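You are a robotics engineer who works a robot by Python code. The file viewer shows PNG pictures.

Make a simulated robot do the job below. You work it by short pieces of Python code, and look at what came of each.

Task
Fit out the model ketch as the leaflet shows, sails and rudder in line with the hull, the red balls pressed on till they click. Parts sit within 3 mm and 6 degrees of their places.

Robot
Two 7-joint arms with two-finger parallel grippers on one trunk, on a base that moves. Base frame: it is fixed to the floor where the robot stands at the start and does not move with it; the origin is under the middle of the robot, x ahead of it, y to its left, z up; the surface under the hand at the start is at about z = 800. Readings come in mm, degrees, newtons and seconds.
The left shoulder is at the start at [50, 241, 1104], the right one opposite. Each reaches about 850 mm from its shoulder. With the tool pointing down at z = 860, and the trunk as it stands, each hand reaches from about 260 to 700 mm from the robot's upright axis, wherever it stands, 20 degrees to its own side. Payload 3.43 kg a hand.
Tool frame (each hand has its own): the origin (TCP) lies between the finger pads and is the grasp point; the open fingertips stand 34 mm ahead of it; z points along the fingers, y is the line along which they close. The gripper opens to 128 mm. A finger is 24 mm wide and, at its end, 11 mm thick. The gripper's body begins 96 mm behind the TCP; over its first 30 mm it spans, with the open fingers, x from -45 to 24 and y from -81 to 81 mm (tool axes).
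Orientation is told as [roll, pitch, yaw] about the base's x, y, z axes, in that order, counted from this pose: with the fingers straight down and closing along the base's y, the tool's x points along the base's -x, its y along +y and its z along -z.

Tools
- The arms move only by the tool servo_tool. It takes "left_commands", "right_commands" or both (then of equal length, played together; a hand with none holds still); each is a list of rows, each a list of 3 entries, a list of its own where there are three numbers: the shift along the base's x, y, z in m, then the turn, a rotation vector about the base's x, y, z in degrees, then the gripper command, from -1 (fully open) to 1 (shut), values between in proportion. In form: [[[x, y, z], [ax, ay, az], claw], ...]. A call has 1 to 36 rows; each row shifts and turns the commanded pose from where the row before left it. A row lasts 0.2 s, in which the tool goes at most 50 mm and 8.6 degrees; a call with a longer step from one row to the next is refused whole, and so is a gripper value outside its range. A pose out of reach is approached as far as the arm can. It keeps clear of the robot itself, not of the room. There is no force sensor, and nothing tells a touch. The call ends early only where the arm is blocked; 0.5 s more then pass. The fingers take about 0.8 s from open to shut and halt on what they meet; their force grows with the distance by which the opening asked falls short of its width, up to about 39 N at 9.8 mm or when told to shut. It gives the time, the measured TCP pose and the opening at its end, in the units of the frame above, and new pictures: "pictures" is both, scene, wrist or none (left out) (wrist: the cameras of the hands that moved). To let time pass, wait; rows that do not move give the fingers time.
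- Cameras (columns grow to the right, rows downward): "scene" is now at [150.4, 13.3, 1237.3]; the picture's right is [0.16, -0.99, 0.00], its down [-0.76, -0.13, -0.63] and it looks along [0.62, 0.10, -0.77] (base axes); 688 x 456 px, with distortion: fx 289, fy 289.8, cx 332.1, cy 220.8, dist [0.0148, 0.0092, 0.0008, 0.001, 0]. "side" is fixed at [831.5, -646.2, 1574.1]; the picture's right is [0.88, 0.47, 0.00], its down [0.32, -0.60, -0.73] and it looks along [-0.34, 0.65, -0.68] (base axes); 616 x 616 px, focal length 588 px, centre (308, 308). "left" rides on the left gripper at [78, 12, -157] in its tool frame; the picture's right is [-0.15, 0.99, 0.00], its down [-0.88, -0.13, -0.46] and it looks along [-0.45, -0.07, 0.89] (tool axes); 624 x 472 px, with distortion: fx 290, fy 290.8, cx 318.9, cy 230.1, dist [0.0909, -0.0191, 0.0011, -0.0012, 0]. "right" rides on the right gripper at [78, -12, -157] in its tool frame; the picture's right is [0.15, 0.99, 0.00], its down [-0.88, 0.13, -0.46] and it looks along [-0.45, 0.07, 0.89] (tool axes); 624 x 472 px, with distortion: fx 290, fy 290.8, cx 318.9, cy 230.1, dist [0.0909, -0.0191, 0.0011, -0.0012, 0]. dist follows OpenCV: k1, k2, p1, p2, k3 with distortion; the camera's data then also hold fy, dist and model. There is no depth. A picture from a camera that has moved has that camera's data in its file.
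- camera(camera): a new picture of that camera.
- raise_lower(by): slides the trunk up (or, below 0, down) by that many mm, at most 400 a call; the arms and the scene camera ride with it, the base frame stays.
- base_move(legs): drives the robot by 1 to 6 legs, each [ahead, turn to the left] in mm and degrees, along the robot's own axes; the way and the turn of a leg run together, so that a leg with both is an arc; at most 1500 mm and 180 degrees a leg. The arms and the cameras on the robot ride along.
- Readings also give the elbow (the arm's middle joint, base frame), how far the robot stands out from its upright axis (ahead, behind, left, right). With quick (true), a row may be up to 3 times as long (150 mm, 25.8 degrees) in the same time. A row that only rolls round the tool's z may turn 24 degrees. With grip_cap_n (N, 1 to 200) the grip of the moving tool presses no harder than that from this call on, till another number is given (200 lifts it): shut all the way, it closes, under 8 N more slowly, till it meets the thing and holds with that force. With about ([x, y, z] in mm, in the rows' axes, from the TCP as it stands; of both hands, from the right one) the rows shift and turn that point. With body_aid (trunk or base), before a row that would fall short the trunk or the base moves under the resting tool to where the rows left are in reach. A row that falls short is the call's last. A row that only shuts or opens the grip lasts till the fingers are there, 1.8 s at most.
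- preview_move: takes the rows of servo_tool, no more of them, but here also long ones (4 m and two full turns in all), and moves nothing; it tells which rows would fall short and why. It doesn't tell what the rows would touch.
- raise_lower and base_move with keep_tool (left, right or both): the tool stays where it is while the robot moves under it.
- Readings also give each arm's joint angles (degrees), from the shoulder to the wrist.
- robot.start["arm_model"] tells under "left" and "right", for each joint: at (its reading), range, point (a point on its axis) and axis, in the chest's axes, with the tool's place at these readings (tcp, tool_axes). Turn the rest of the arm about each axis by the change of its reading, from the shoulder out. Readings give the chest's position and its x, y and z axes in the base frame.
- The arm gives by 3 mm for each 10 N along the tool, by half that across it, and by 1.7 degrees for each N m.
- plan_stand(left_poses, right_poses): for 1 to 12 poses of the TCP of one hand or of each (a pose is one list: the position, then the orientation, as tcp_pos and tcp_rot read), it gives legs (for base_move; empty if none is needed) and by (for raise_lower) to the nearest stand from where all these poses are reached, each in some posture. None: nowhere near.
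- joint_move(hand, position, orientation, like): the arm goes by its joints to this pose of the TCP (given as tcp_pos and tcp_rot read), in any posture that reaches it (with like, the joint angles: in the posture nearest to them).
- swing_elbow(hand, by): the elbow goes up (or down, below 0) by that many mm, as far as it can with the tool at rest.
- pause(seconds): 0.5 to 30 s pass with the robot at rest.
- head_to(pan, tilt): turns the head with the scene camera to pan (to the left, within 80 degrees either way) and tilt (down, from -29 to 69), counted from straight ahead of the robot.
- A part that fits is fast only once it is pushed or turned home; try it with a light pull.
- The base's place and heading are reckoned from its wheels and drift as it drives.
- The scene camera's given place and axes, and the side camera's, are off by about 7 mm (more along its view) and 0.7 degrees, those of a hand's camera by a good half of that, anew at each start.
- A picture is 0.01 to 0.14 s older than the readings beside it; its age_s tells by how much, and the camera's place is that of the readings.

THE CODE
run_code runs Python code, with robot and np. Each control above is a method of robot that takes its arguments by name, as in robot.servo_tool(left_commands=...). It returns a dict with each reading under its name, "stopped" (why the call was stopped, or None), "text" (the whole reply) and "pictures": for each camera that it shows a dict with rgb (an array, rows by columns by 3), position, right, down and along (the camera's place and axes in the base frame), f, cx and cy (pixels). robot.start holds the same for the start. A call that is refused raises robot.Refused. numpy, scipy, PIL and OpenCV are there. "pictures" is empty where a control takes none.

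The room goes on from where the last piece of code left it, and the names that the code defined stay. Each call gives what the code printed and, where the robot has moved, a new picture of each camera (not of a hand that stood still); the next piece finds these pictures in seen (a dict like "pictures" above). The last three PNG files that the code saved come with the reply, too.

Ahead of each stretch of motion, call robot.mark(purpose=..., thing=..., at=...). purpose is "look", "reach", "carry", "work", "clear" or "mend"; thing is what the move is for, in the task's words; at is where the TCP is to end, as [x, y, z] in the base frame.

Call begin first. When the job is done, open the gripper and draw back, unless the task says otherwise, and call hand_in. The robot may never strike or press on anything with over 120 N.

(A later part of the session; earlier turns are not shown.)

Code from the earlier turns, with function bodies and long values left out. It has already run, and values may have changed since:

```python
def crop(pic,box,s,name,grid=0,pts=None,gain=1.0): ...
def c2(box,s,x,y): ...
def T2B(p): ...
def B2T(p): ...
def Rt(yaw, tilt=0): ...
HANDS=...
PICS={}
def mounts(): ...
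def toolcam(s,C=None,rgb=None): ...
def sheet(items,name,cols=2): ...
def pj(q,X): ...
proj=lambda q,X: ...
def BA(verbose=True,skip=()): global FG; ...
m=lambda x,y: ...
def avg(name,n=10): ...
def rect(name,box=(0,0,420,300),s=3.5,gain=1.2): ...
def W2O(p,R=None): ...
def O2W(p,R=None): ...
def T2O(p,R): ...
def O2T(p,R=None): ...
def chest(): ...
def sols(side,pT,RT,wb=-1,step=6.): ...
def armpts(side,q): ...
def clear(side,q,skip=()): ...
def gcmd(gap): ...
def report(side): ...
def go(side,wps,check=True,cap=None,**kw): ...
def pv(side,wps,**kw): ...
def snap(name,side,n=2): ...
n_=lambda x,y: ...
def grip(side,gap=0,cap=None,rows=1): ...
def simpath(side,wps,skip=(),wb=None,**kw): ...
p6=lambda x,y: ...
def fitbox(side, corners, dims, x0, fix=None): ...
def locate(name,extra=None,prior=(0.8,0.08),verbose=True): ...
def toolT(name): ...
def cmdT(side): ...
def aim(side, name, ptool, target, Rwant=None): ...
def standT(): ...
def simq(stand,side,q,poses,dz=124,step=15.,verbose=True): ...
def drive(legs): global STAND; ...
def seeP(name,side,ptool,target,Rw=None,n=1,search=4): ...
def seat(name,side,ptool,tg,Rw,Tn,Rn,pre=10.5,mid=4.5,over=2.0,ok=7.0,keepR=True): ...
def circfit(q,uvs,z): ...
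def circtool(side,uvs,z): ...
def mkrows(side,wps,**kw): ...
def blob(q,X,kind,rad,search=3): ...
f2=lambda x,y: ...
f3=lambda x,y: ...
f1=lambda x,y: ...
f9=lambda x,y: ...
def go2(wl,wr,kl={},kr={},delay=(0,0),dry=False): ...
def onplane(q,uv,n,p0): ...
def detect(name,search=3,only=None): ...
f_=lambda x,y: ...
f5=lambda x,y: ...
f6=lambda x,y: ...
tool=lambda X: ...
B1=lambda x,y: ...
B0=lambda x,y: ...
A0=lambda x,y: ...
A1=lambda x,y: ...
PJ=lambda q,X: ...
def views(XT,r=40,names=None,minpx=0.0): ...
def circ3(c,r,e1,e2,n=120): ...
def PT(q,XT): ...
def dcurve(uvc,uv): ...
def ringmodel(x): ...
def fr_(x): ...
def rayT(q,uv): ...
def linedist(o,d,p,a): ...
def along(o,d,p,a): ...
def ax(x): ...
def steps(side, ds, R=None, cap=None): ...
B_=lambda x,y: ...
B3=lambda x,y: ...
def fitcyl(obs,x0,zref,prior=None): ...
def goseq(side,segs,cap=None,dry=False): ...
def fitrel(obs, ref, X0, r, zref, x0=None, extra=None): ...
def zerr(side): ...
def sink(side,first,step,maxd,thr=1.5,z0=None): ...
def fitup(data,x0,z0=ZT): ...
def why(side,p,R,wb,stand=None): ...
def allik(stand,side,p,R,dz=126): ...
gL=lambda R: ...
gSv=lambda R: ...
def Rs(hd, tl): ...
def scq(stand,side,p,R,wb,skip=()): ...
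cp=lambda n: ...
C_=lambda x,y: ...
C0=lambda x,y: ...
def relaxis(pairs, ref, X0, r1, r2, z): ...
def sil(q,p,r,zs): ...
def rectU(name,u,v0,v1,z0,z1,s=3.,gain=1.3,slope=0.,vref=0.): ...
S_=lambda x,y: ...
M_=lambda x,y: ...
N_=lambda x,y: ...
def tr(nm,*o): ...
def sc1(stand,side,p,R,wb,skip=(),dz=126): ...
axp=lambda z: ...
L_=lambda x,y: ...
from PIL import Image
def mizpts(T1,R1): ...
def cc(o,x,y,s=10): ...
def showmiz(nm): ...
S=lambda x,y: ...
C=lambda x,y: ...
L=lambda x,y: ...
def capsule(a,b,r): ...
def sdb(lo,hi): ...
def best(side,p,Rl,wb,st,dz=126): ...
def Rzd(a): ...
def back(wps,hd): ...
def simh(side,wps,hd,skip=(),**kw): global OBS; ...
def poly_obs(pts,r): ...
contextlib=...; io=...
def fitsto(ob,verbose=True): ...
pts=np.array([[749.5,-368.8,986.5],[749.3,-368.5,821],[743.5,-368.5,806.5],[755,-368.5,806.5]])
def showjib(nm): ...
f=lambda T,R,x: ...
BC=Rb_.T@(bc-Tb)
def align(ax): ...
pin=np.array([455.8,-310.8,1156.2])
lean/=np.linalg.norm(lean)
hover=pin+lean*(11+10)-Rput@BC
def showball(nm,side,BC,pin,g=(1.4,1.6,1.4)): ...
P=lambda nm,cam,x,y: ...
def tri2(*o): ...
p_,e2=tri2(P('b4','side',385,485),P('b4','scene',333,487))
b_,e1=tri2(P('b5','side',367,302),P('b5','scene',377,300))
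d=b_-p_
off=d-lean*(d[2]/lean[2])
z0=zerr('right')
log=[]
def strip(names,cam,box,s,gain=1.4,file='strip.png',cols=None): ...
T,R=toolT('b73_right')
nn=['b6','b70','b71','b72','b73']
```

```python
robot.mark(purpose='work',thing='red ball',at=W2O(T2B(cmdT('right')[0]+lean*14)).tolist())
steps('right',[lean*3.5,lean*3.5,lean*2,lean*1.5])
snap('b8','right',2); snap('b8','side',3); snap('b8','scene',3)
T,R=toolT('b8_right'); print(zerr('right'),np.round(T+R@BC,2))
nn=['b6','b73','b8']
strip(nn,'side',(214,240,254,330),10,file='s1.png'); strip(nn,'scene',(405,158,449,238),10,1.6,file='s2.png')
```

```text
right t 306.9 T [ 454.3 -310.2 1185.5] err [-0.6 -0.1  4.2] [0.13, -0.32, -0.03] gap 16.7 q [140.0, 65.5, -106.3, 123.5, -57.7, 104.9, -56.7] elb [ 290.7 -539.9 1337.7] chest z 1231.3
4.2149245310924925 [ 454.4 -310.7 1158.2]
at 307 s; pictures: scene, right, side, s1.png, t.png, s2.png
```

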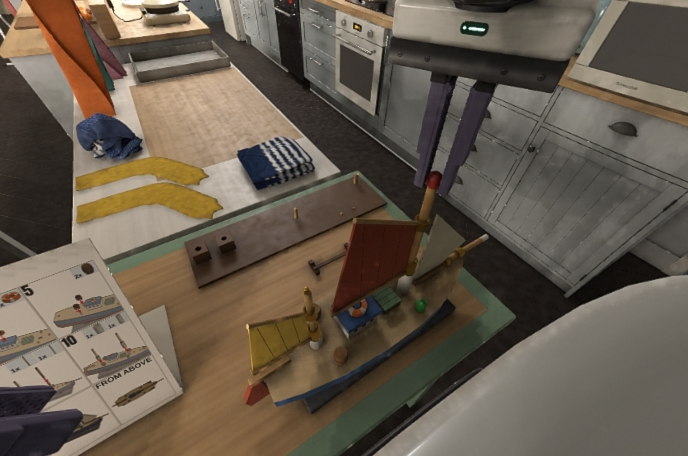

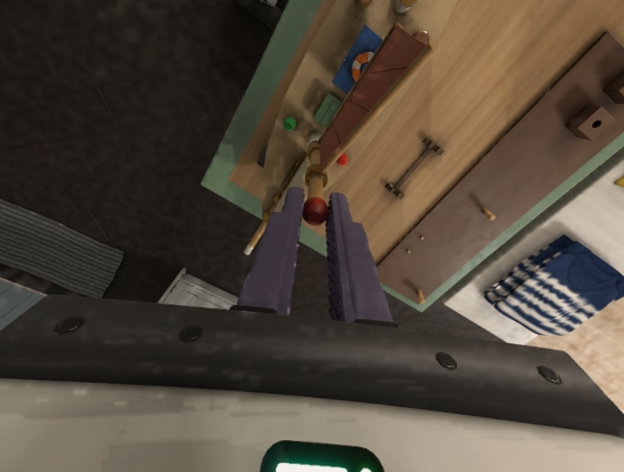

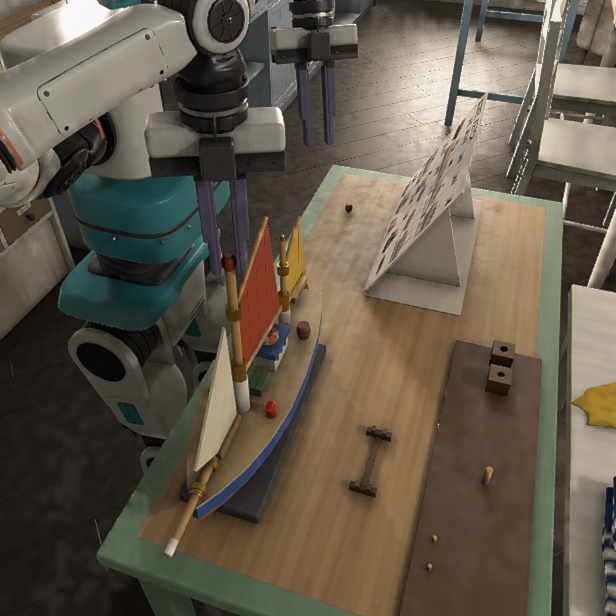

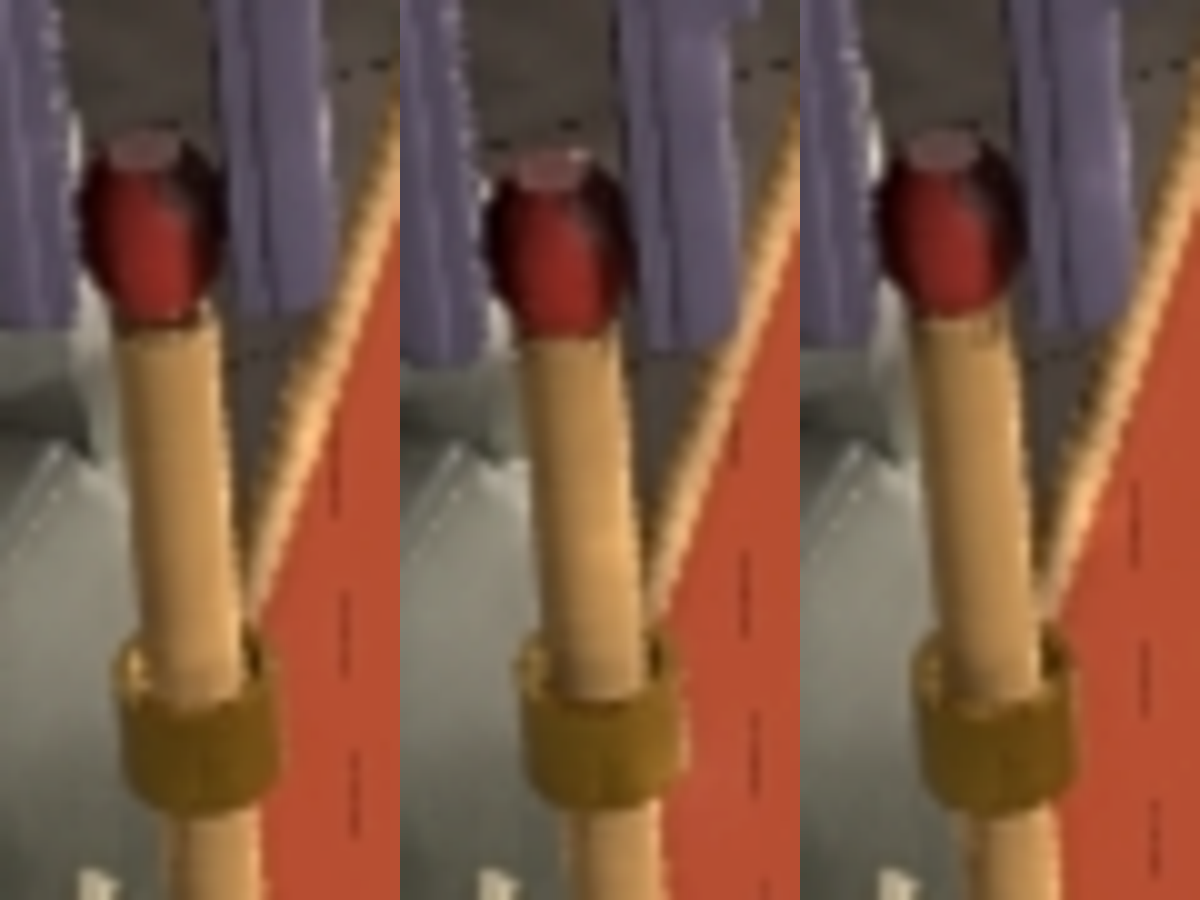

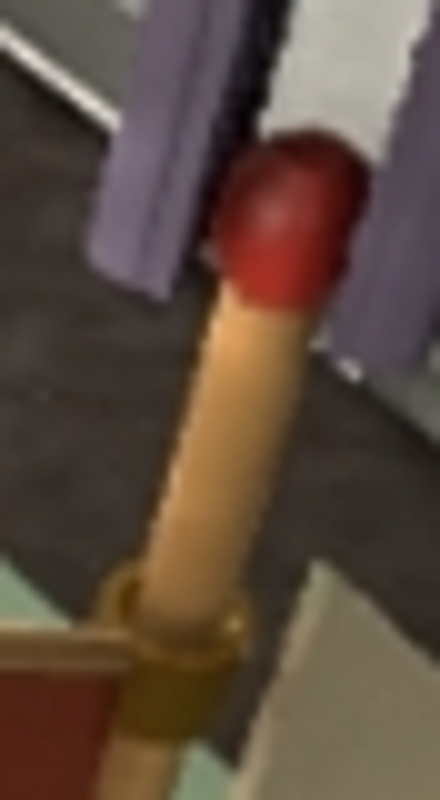

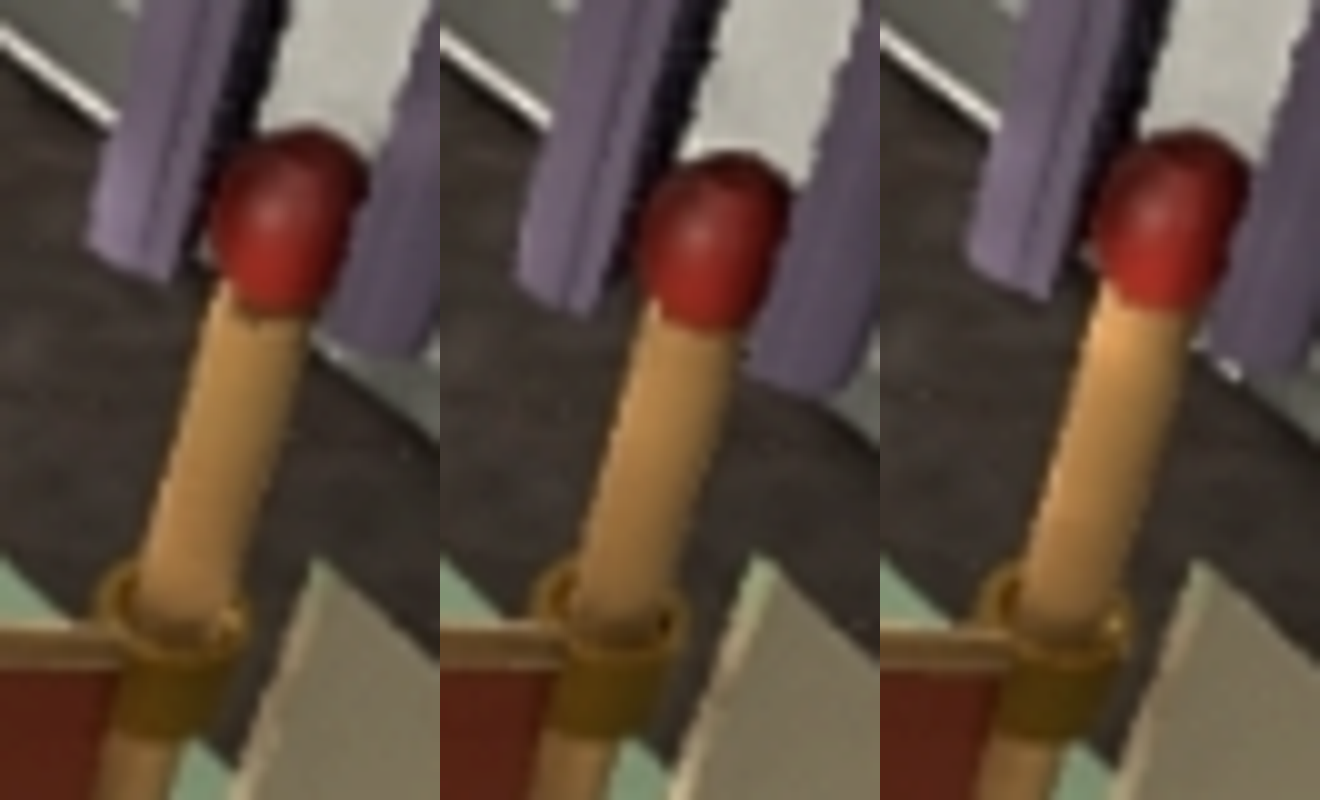

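```python
ims=[]
for n,box in [('b4_side',(218,238,242,282)),('b6_side',(218,238,242,282)),('b70_side',(218,238,242,282)),('b72_side',(218,238,242,282)),('b8_side',(218,238,242,282))]:
    crop(PICS[n],box,14,'t.png',gain=1.7); ims.append(Image.open('t.png').copy())
for n,box in [('b4_scene',(421,154,445,198)),('b6_scene',(421,154,445,198)),('b70_scene',(421,154,445,198)),('b72_scene',(421,154,445,198)),('b8_scene',(421,154,445,198))]:
    crop(PICS[n],box,14,'t.png',gain=1.9); ims.append(Image.open('t.png').copy())
sheet(ims,'s12.png',5)
print(tri2(('b1_side',c2((397,415),16,243,190)),('b1_right',c2((276,146),10,415,440)),('b2_right',c2((275,168),10,412,487))))
print(tri2(('b1_side',c2((397,415),16,238,250)),('b1_right',c2((276,146),10,415,392)),('b2_right',c2((275,168),10,414,420))))
crop(PICS['j6_right'],(320,130,420,235),9,'a.png',gain=1.3)
```

```text
(array([ 688.9, -215.9,  819.2]), array([0.7, 0.5, 0.6]))
(array([ 689.2, -215.4,  809.2]), array([0.5, 0.6, 0.6]))
at 307 s; pictures: t.png, s12.png, a.png
```

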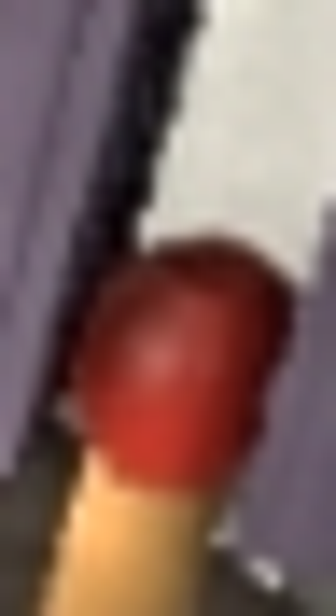

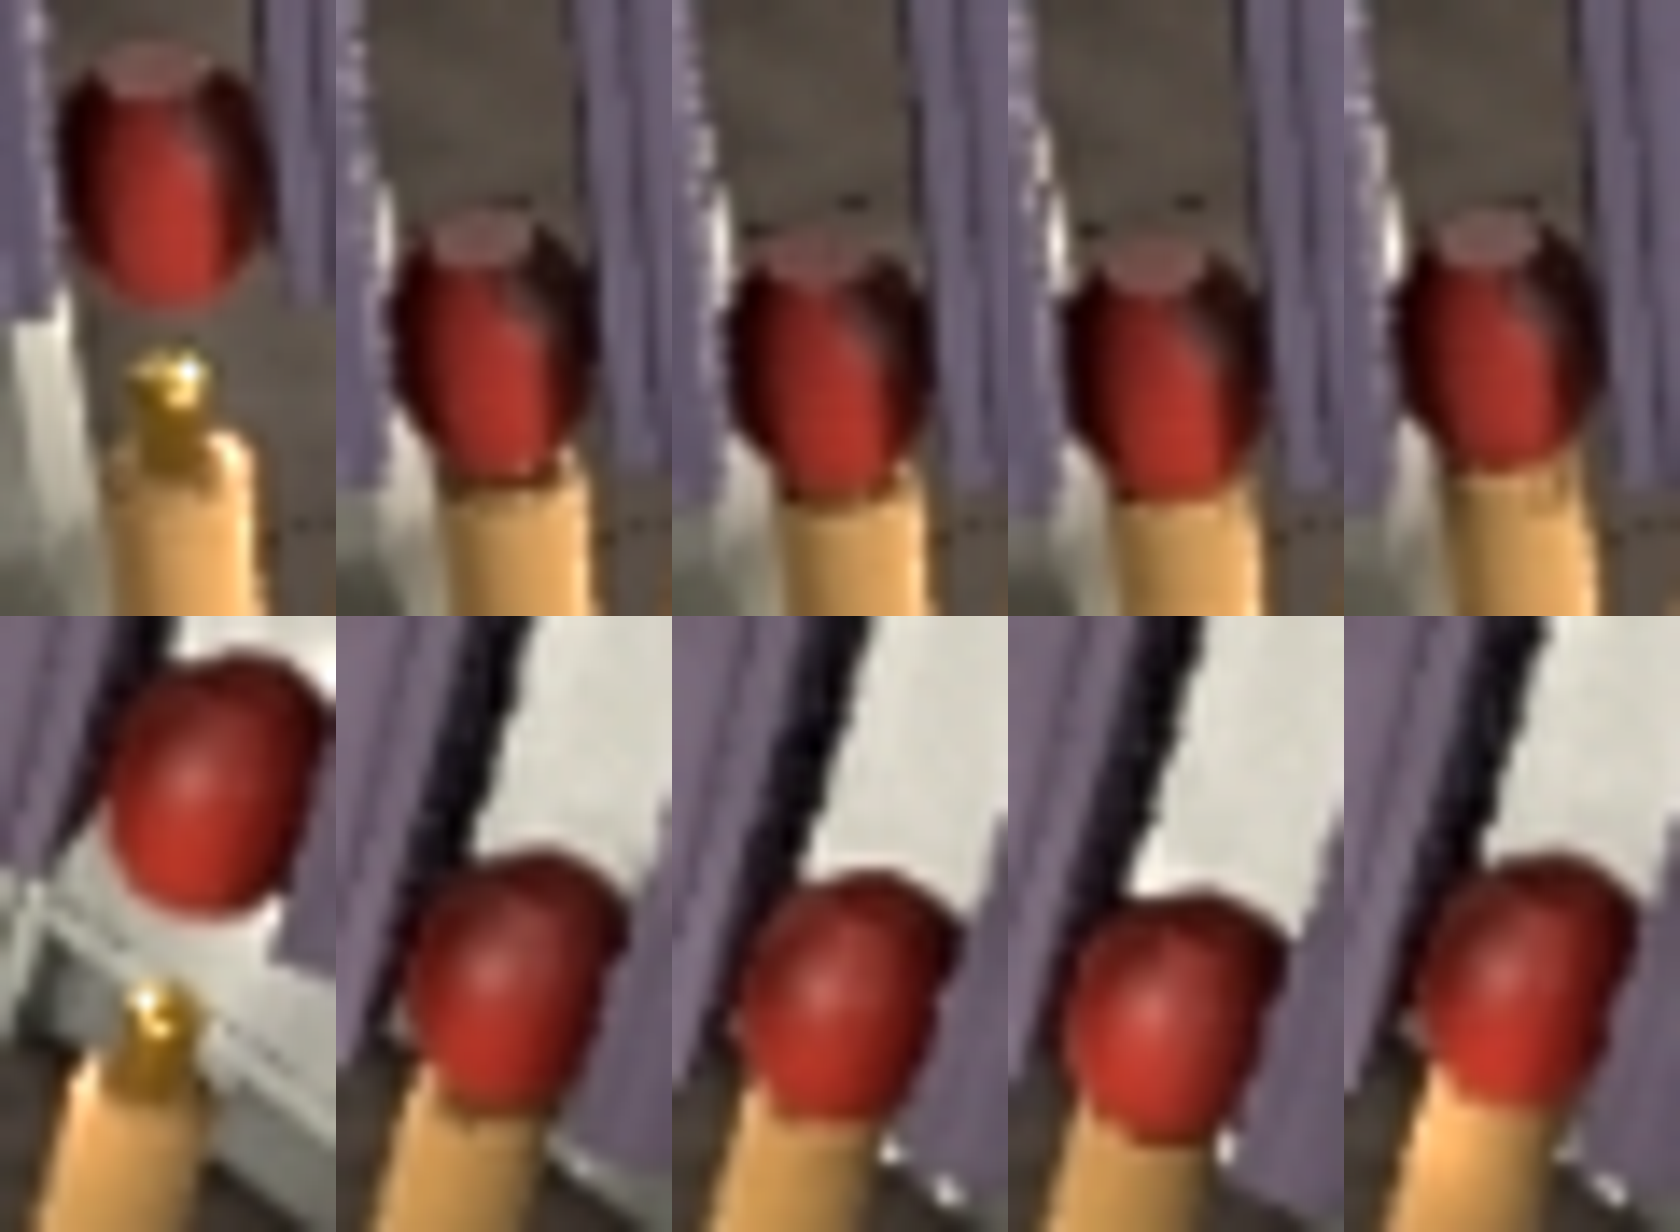

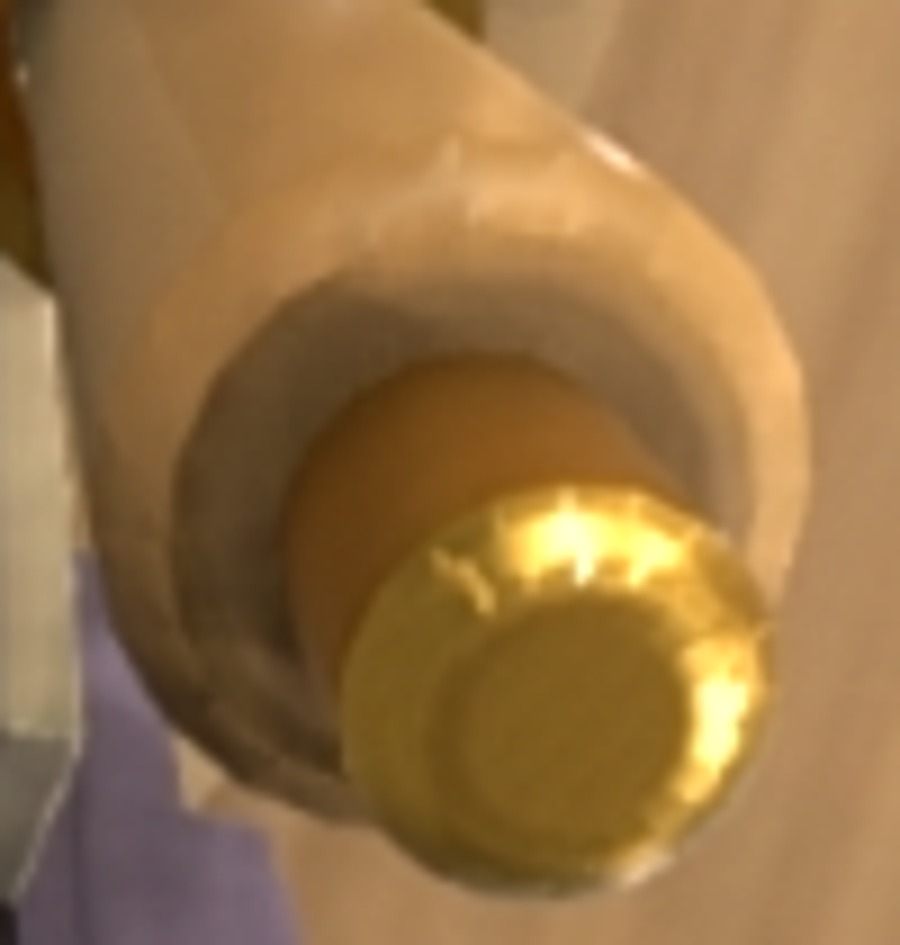

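```python
def sailviews(nm,hand=None,file='sv.png'):
    pts={'peak':[458,-201,1149],'boom':[459,-170,968],'zpeak':[454.7,-61.8,1060],'zboom':[455,-40.5,937]}
    ims=[];O={}
    cams=['side','scene']+([hand] if hand else [])
    for cam in cams:
        q=cp(nm+'_'+cam)
        for k,X in pts.items():
            uv=PT(q,np.array([X],float))[0]; o=(int(round(uv[0]))-15,int(round(uv[1]))-15); O[cam,k]=o
            crop(PICS[nm+'_'+cam],(o[0],o[1],o[0]+30,o[1]+30),12,'t.png',pts=[uv],gain=1.4); ims.append(Image.open('t.png').copy())
    sheet(ims,file,4); return O
O=sailviews('b8','right')
```

```text
at 307 s; pictures: t.png, sv.png
```

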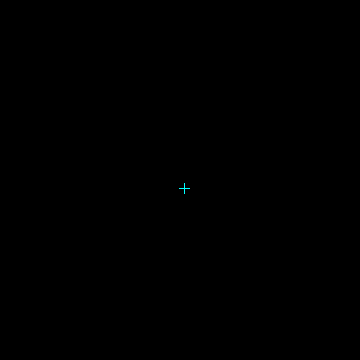

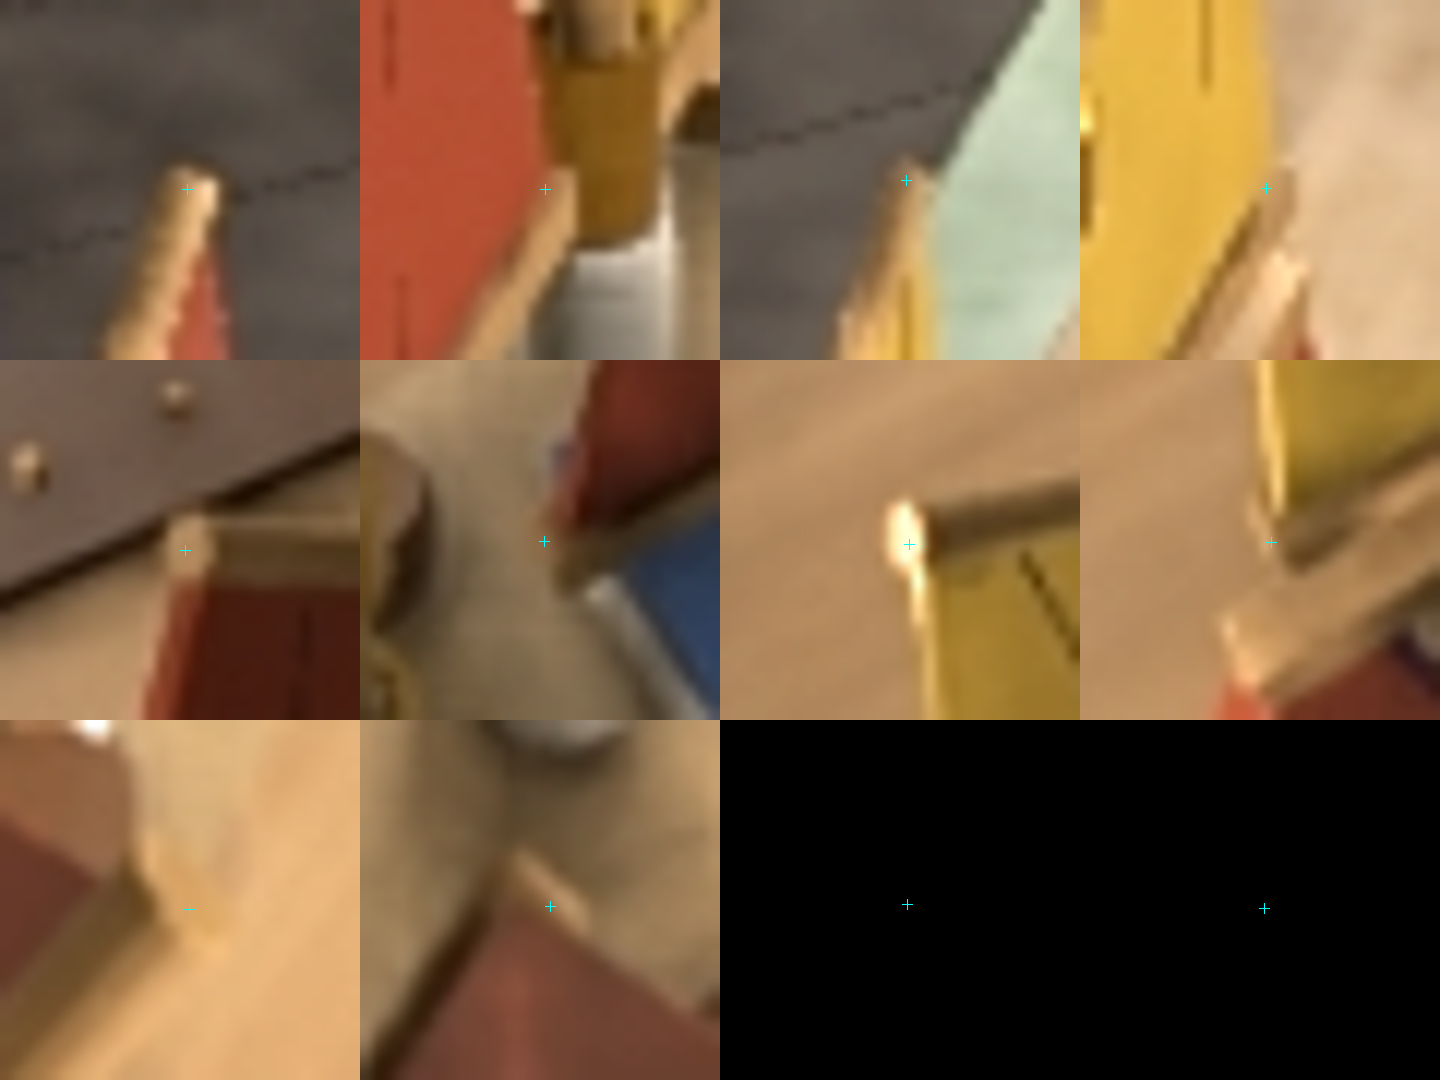

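```python
z0=zerr('right')
steps('right',[-lean*2.5,-lean*2,-lean*1.5])
print(z0,zerr('right'))
Tc,Rc=cmdT('right')
up=[(Tc+lean*34,Rc)]
away=[(Tc+[-5,-60,50],Rc),(np.array([450,-520,1200.]),Rt(-65))]
simpath('right',up+away,skip=('table',))
```

```text
right t 307.6 T [ 453.6 -309.8 1182.4] err [-1.2  0.5  7.1] [0.17, -0.42, -0.02] gap 16.7 q [139.6, 65.8, -106.4, 124.0, -58.2, 104.5, -56.6] elb [ 285.8 -542.8 1336.6] chest z 1231.5
4.2149245310924925 7.111320988237594
[ 454.9 -310.6 1193.6] [ 139.2   64.8 -104.2  122.   -56.9  106.7  -56.7] mastM 126
[ 450.5 -368.4 1222.5] [ 148.6   70.7 -110.2  116.2  -57.8  114.7  -67. ] mastM 159
[ 449.9 -443.6 1212.9] [ 15.5 128.9   0.3 110.9 -49.4  92.5 -99.3] mastM 178
[ 450.  -505.7 1202.4] [  19.2  125.1   -8.4  103.9  -54.7   94.3 -108.9] mastM 209
[ 450. -520. 1200.] [  19.5  124.9  -10.4  101.9  -55.4   94.2 -111.6] mastM 218
[ 450. -520. 1200.] [  19.5  124.9  -10.4  101.9  -55.4   94.2 -111.6] mastM 218
at 308 s; pictures: scene, right, side
```

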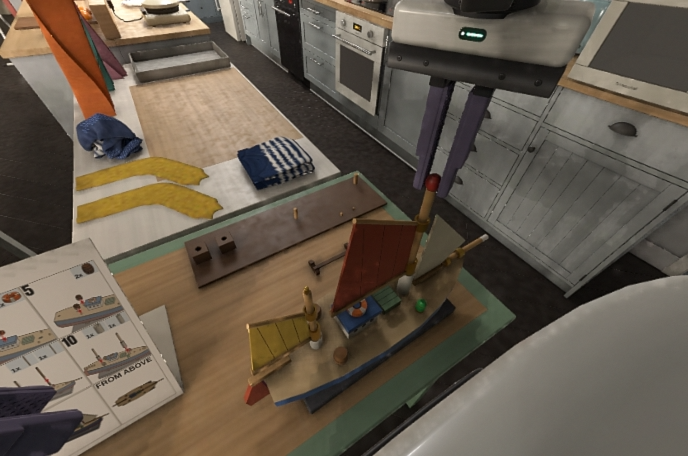

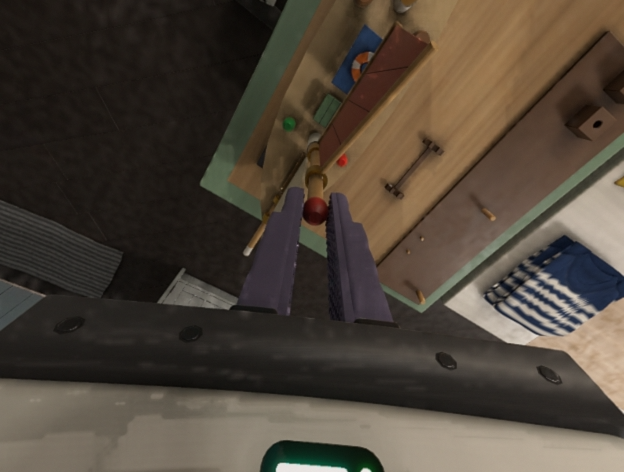

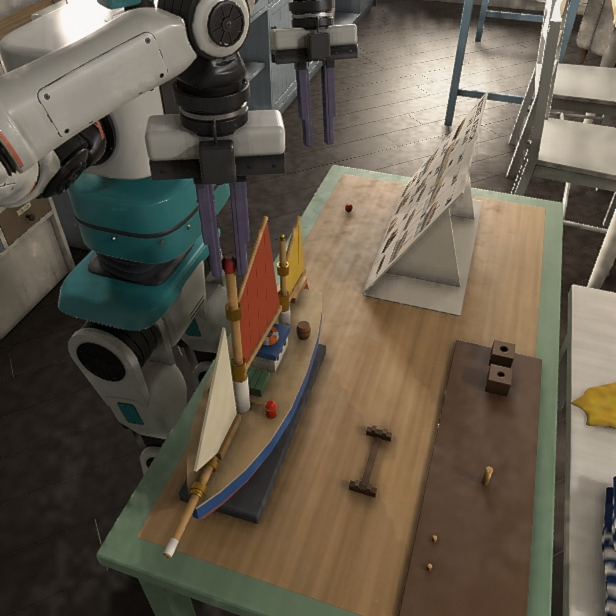

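```python
up=[(Tc+[3,-8,26],Rc)]
for end,R in [([470,-470,1175.],Rt(-65)),([480,-500,1150.],Rt(-70)),([470,-520,1130.],Rt(-75))]:
    away=[(Tc+[14,-55,30],Rc),(np.array(end),R)]
    simpath('right',up+away,skip=('table',)); pv('right',up+away); print()
```

```text
[ 457.5 -318.4 1191.8] [ 140.9   65.7 -106.8  121.5  -57.6  106.6  -58.6] mastM 124
[ 469.2 -390.4 1198. ] [ 143.1   73.9 -109.6  114.7  -64.   113.6  -72.2] mastM 145
[ 469.8 -455.1 1179.3] [ 156.7   81.5 -126.4  110.2  -71.   114.9  -85.7] mastM 164
[ 470. -470. 1175.] [ 165.4   82.3 -136.4  108.7  -72.3  114.4  -89.1] mastM 171
[ 470. -470. 1175.] [ 165.4   82.3 -136.4  108.7  -72.3  114.4  -89.1] mastM 171
7 every row is in reach

[ 457.5 -318.2 1191.6] [ 140.8   65.7 -106.7  121.6  -57.6  106.5  -58.6] mastM 124
[ 470.7 -387.9 1196. ] [ 140.9   73.7 -107.5  114.9  -64.3  113.6  -70.7] mastM 142
[ 476.9 -461.9 1165.6] [ 150.1   82.6 -121.9  109.8  -73.7  114.   -83.5] mastM 163
[ 479.8 -497.  1151.2] [ 158.3   85.6 -132.2  105.8  -78.1  113.8  -89.7] mastM 168
[ 480. -500. 1150.] [ 160.    85.7 -134.1  105.5  -78.4  113.6  -90.3] mastM 169
8 every row is in reach

[ 457.3 -317.7 1190.9] [ 140.6   65.7 -106.5  121.7  -57.6  106.5  -58.4] mastM 123
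[ 468.9 -382.4 1196.7] [ 139.5   73.3 -105.7  115.6  -63.8  113.7  -69. ] mastM 141
[ 469.5 -450.7 1163.7] [ 150.3   82.9 -121.5  112.7  -72.7  114.1  -78.7] mastM 152
[ 469.9 -507.  1136.3] [ 23.2  97.5  -2.2 107.5 -76.6 107.9 -88.5] mastM 160
[ 470. -520. 1130.] [ 28.7  98.5  -9.8 106.  -77.1 106.1 -90.6] mastM 164
[ 470. -520. 1130.] [ 28.7  98.5  -9.8 106.  -77.1 106.1 -90.6] mastM 164
9 right hand would fall short: row 8 (row 8: joint 1, 6 at its end (1 is at the shoulder); short by 11.0 mm and 1.0 degrees; another posture of the arm reaches the last pose; with body_aid the robot looks for a place from which the rows are in reach)
at 308 s; pictures: scene, side
```

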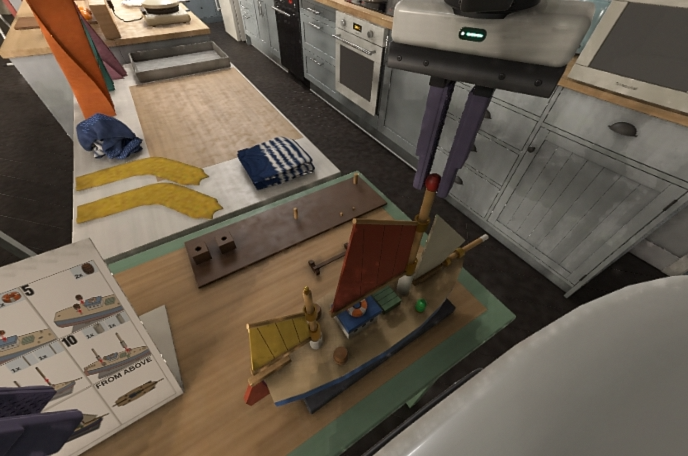

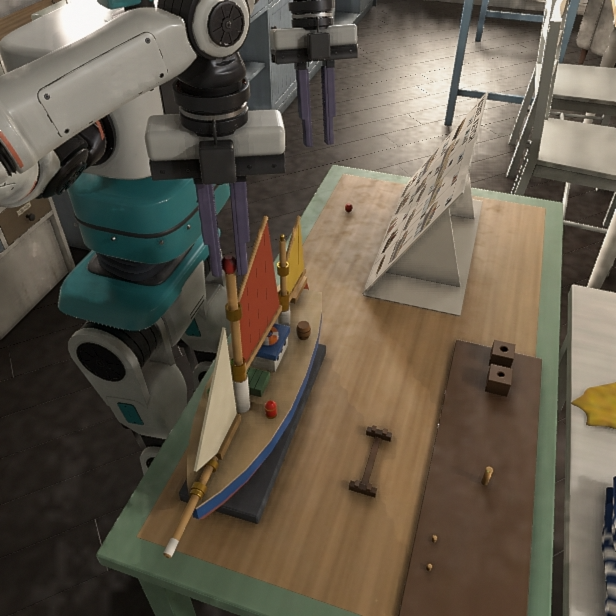

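```python
wr=[(Tc+[3,-8,26],Rc),(Tc+[8,-55,38],Rt(-65,7)),(np.array([455,-455,1195.]),Rt(-65,22))]
simpath('right',wr,skip=('table',)); pv('right',wr)
# sight line from the side camera to the mizzen top against the resting right hand
camS=B2T(np.array(cp('b8_side')['position'])); print(camS, B2T(np.array(cp('b8_scene')['position'])))
HP=np.array(HANDS['right']) if isinstance(HANDS,dict) else None
pts=wr[-1][0]+HP@wr[-1][1].T
print('sight clearance',capsule(camS,[454,-135,1085],0)(pts).min())
for yaw in [-50,-90]:
    Rl=Rt(yaw)
    wl=[(np.array([437,250,1060.]),Rt(-55,6) if yaw==-50 else Rt(-75,6)),(np.array([436,355,930.]),Rl),(np.array([436,362,885.]),Rl)]
    wl2=[(np.array([436,362,833.]),Rl),(np.array([436,360,880.]),Rl),(np.array([440,200,1080.]),Rl),(np.array([450,0,1150.]),Rt(-50)),(np.array([454,-135,1125.]),Rt(-50)),(np.array([454,-135,1090.]),Rt(-50))]
    print('yaw',yaw); simpath('left',wl+wl2,skip=('table',)); pv('left',wl); pv('left',wl+wl2)
```

```text
[ 456.9 -317.4 1191.1] [ 140.6   65.7 -106.5  121.8  -57.6  106.5  -58.3] mastM 123
[ 461.3 -381.5 1209.7] [ 147.    71.1 -109.5  120.5  -65.7  114.6  -66.7] mastM 145
[ 456.2 -441.2 1197.8] [ 16.8 131.9   3.5 125.6 -63.9  85.3 -85.7] mastM 140
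[ 455. -455. 1195.] [ 18.8 132.1   0.4 126.8 -66.9  84.2 -86.3] mastM 139
[ 455. -455. 1195.] [ 18.8 132.1   0.4 126.8 -66.9  84.2 -86.3] mastM 139
7 right hand would fall short: row 6 (row 6: joint 1, 6 at its end (1 is at the shoulder); short by 9.0 mm and 1.0 degrees; another posture of the arm reaches the last pose; with body_aid the robot looks for a place from which the rows are in reach)
[ 700.6 -782.1 1573.1] [ 291.3  -71.1 1371.3]
Traceback (most recent call last):
  File "code244", line 6, in <module>
    pts=wr[-1][0]+HP@wr[-1][1].T
                  ~~^~~~~~~~~~~~
ValueError: matmul: Input operand 0 does not have enough dimensions (has 0, gufunc core with signature (n?,k),(k,m?)->(n?,m?) requires 1)
at 308 s; pictures: scene, side
```

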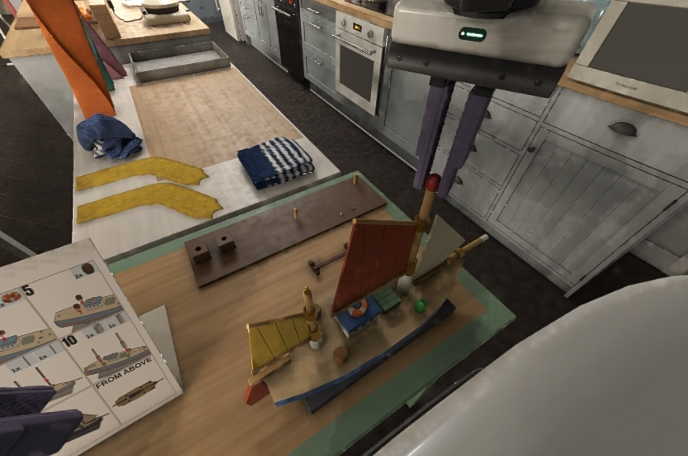

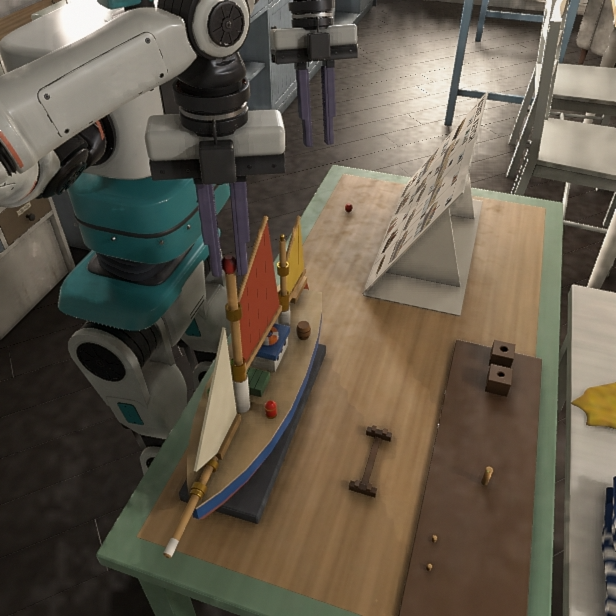

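```python
print(type(HANDS), np.shape(HANDS) if not callable(HANDS) else HANDS)
HP=np.array([[x,y,z] for x in (-45,0,24) for y in np.linspace(-81,81,9) for z in (-96,-130,-160)]+[[0,0,z] for z in range(-280,35,20)]+[[100,0,-170]])
sight=capsule(camS,[454,-135,1085],0)
for end,R,nm in [([440,-420,1190],Rt(-65,-12),'a'),([420,-410,1190],Rt(-65,-10),'b'),([430,-430,1170],Rt(-65,-10),'c'),([455,-420,1185],Rt(-65),'d'),([420,-400,1200],Rt(-90,-15),'e')]:
    wr=[(Tc+[3,-8,26],Rc),(Tc+[4,-50,32],Rt(-65,-4)),(np.array(end,float),R)]
    b=io.StringIO()
    with contextlib.redirect_stdout(b): simpath('right',wr,skip=('table',))
    print(nm,b.getvalue().strip().split('\n')[-1],'sight',round(sight(wr[-1][0]+HP@R.T).min())); pv('right',wr)
for yaw in [-50,-90]:
    Rl=Rt(yaw)
    wl=[(np.array([437,250,1060.]),Rt(-55,6) if yaw==-50 else Rt(-75,6)),(np.array([436,355,930.]),Rl),(np.array([436,362,885.]),Rl)]
    wl2=[(np.array([436,362,833.]),Rl),(np.array([436,360,880.]),Rl),(np.array([440,200,1080.]),Rl),(np.array([450,0,1150.]),Rt(-50)),(np.array([454,-135,1125.]),Rt(-50)),(np.array([454,-135,1090.]),Rt(-50))]
    print('yaw',yaw); simpath('left',wl+wl2,skip=('table',)); pv('left',wl); pv('left',wl+wl2)
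```

```text
<class 'numpy.ndarray'> (9, 4)
a [ 440. -420. 1190.] [ 14.8 123.   -2.1 109.9 -43.3  94.  -99.5] mastM 158 sight 29
6 every row is in reach
b [ 420. -410. 1190.] [ 21.7 119.6  -2.6 115.6 -45.9  96.6 -93.5] mastM 147 sight 45
6 right hand would fall short: row 5 (row 5: joint 1, 6 at its end (1 is at the shoulder); short by 6.0 mm and 1.0 degrees; another posture of the arm reaches the last pose; with body_aid the robot looks for a place from which the rows are in reach)
c [ 430. -430. 1170.] [ 21.9 115.3  -5.4 113.8 -51.   97.2 -95. ] mastM 144 sight 41
7 right hand would fall short: row 6 (row 6: joint 1, 6 at its end (1 is at the shoulder); short by 10.0 mm and 1.0 degrees; another posture of the arm reaches the last pose; with body_aid the robot looks for a place from which the rows are in reach)
d [ 455. -420. 1185.] [ 152.1   80.6 -118.8  115.8  -66.3  115.   -77.5] mastM 146 sight 20
6 every row is in reach
e [ 420. -400. 1200.] [ 31.1 113.3  -5.9 115.8 -45.3  98.2 -65.8] mastM 167 sight 55
8 right hand would fall short: row 7 (row 7: joint 1, 6 at its end (1 is at the shoulder); short by 3.0 mm and 1.0 degrees; another posture of the arm reaches the last pose; with body_aid the robot looks for a place from which the rows are in reach)
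yaw -50
[ 439.   109.6 1127.2] [ 147.3   50.5 -118.6  138.9  122.2  -64.8   18.4] mizP 230
[ 437.9  183.6 1091.8] [ 148.    64.6 -128.   141.9  114.6  -73.6   11.8] leaf 227
[ 437.   254.4 1052.5] [ 148.9   79.5 -137.4  141.4  103.9  -84.1    3.6] leaf 206
[436.5 306.7 989.7] [ 119.7   91.1 -121.   138.8   89.   -86.9   -3.9] leaf 173
[436.  353.9 924. ] [ 118.    95.  -133.   132.2   78.   -80.5  -10.4] leaf 139
[436.  361.9 847.8] [ 112.5   88.1 -145.3  125.4   70.2  -63.4   -7.8] leaf 101
[436.4 344.7 899.2] [  7.7  91.7 -30.5 131.5  75.7 -72.   -6.3] leaf 126
[437.7 293.5 963.2] [ 18.4  78.3 -22.1 138.5  80.1 -96.1   2.5] leaf 157
[ 438.9  242.2 1027.2] [  46.3   64.   -33.4  140.4   90.6 -113.7   18. ] leaf 188
[ 440.7  186.1 1084.2] [  75.2   53.4  -51.8  137.1  103.8 -114.2   34.2] leaf 216
[ 444.5  109.2 1111.8] [  86.1   36.   -59.5  130.2  106.6 -113.3   47.3] mizP 194
[ 448.4   31.9 1138.8] [  92.4   19.9  -63.   119.3  106.6 -112.8   53.9] mizP 182
[ 451.4  -47.3 1141.2] [  95.2    5.8  -67.1  107.2  102.6 -110.6   55.3] mainP 138
[ 453.7 -124.7 1123.6] [  96.3   -6.7  -72.1   93.9   97.8 -106.6   53.3] mainP 81
[ 454.  -135.  1093.3] [  93.5   -7.8  -75.3   93.8   94.6 -104.    53.2] mainP 53
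[ 454. -135. 1090.] [  93.2   -7.8  -75.6   94.    94.3 -103.7   53.2] mainP 51
12 every row is in reach
30 every row is in reach
yaw -90
[ 439.   109.6 1127.1] [ 145.5   51.2 -116.9  138.7  121.8  -65.8   16.4] mizP 232
[ 437.9  183.7 1091.7] [ 142.7   66.2 -122.8  140.8  114.8  -76.1   -0.3] leaf 221
[ 437.   254.6 1052.4] [ 141.3   80.2 -129.8  139.8  105.1  -85.8  -18.4] leaf 195
[436.5 306.9 989.5] [ 138.    90.7 -139.3  137.7   90.1  -87.2  -35.4] leaf 161
[436.  354.  923.7] [ 127.7   96.  -142.   132.1   77.5  -81.9  -50.7] leaf 127
[436.  361.9 847.7] [ 111.9   88.1 -144.7  125.4   70.1  -63.3  -47.8] leaf 89
[436.4 344.3 899.6] [  6.3  91.7 -29.  131.5  75.8 -72.1 -46.2] leaf 115
[437.7 293.1 963.7] [ 21.8  79.6 -26.  138.5  80.8 -94.8 -37.1] leaf 146
[ 439.   241.8 1027.8] [  46.6   63.9  -33.6  140.4   90.7 -113.7  -21.9] leaf 177
[ 440.7  185.5 1084.5] [  75.3   53.2  -51.9  137.1  103.8 -114.2   -2.8] leaf 205
[ 444.6  108.9 1111.9] [  86.1   35.9  -59.6  130.1  106.6 -113.3   25.6] mizP 204
[ 448.4   31.9 1138.8] [  93.6   20.5  -64.2  119.3  107.2 -111.6   47.1] mizP 184
[ 451.4  -47.2 1141.3] [  97.5    6.8  -69.2  107.2  104.2 -108.2   54.7] mainP 138
[ 453.7 -124.7 1123.7] [  98.4   -6.1  -73.9   93.9   99.7 -104.4   52.9] mainP 81
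[ 454.  -135.  1093.3] [  95.6   -7.3  -77.1   93.8   96.5 -101.8   52.9] mainP 53
[ 454. -135. 1090.] [  95.3   -7.3  -77.4   94.    96.2 -101.5   53. ] mainP 51
12 every row is in reach
30 every row is in reach
at 308 s; pictures: scene, side
```

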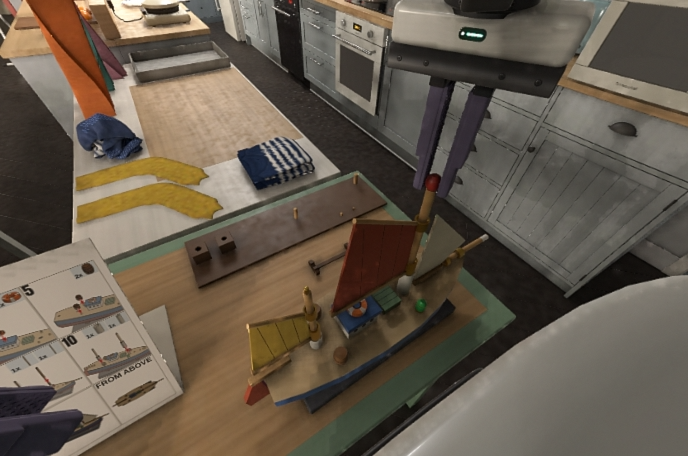

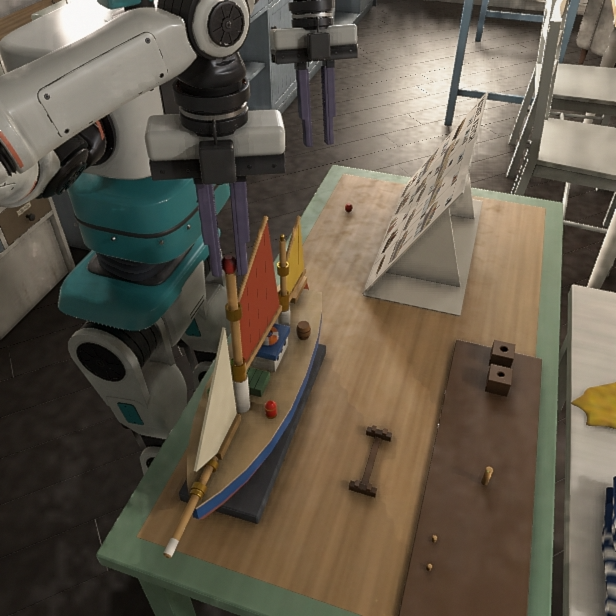

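```python
wr=[(Tc+[3,-8,26],Rc),(Tc+[5,-50,32],Rt(-65,-3)),(np.array([458,-418,1187.]),Rt(-65,-6))]
robot.mark(purpose='clear',thing='red ball',at=W2O(T2B(wr[-1][0])).tolist())
grip('right',34)
goseq('right',[(wr[:1],dict(v=16)),(wr[1:],dict(v=35))])
snap('b9','side',3); snap('b9','scene',3); snap('b9','right',2)
Rl=Rt(-50)
wl=[(np.array([478,230,1060.]),Rt(-55,6)),(np.array([445,350,945.]),Rl),(np.array([437.3,360,882.]),Rl)]
simpath('left',wl,skip=('table',))
robot.mark(purpose='reach',thing='red ball',at=W2O(T2B(np.array([435.8,362.3,837.]))).tolist())
go('left',wl,v=40,gap=32)
snap('c1','left',2); snap('c1','side',2)
q=cp('c1_left'); uv=PT(q,np.array([[435.8,362.3,809.5]]))[0]; print(uv)
o=(int(uv[0]-40),int(uv[1]-40)); print(o)
crop(PICS['c1_left'],(o[0],o[1],o[0]+80,o[1]+80),10,'c1_left.png',pts=[uv],gain=1.3)
crop(PICS['b9_side'],(170,200,340,490),4,'b9_side.png',gain=1.2)
```

```text
right t 308.4 T [ 454.3 -311.1 1178.6] err [-0.6 -0.8  3.3] [0.55, -0.03, -0.13] gap 33.5 q [139.3, 66.1, -106.6, 124.1, -58.3, 104.4, -56.8] elb [ 288.4 -543.9 1336.2] chest z 1231.3
right t 310.3 T [ 456.6 -417.1 1191.1] err [-1.3  0.9  4.1] [0.3, -0.41, 0.23] gap 33.5 q [148.4, 80.8, -115.5, 111.4, -62.4, 115.1, -79.3] elb [ 233.8 -568.1 1286. ] chest z 1231.5
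[ 444.2  108.9 1126.3] [ 146.6   50.1 -118.8  138.1  121.8  -64.8   18. ] mizP 227
[ 464.   179.8 1087.5] [ 144.7   60.5 -128.4  137.1  113.5  -71.4   10. ] leaf 204
[ 473.3  247.2 1043.5] [ 142.    70.9 -136.1  134.8  103.4  -77.4    2.8] leaf 169
[457.  306.2 987. ] [ 135.4   85.3 -138.9  134.8   90.1  -83.    -3.4] leaf 154
[442.4 353.3 924. ] [ 110.2   93.1 -125.7  131.1   78.9  -79.1  -10.1] leaf 134
[437.7 359.5 885.3] [ 115.3   92.5 -139.1  128.7   73.7  -72.3  -10.2] leaf 118
[437.3 360.  882. ] [ 121.4   92.7 -145.7  128.5   73.2  -72.1  -10.3] leaf 117
left t 313.8 T [436.  360.2 889.6] err [-1.3  0.2  7.6] [-0.76, -0.5, 0.08] gap 31.8 q [102.3, 93.6, -125.7, 129.1, 74.4, -71.7, -11.3] elb [ 202.5  526.5 1219.5] chest z 1231.3
[317.7 182.7]
(277, 142)
at 314 s; pictures: scene, right, left, side, c1_left.png, b9_side.png
```

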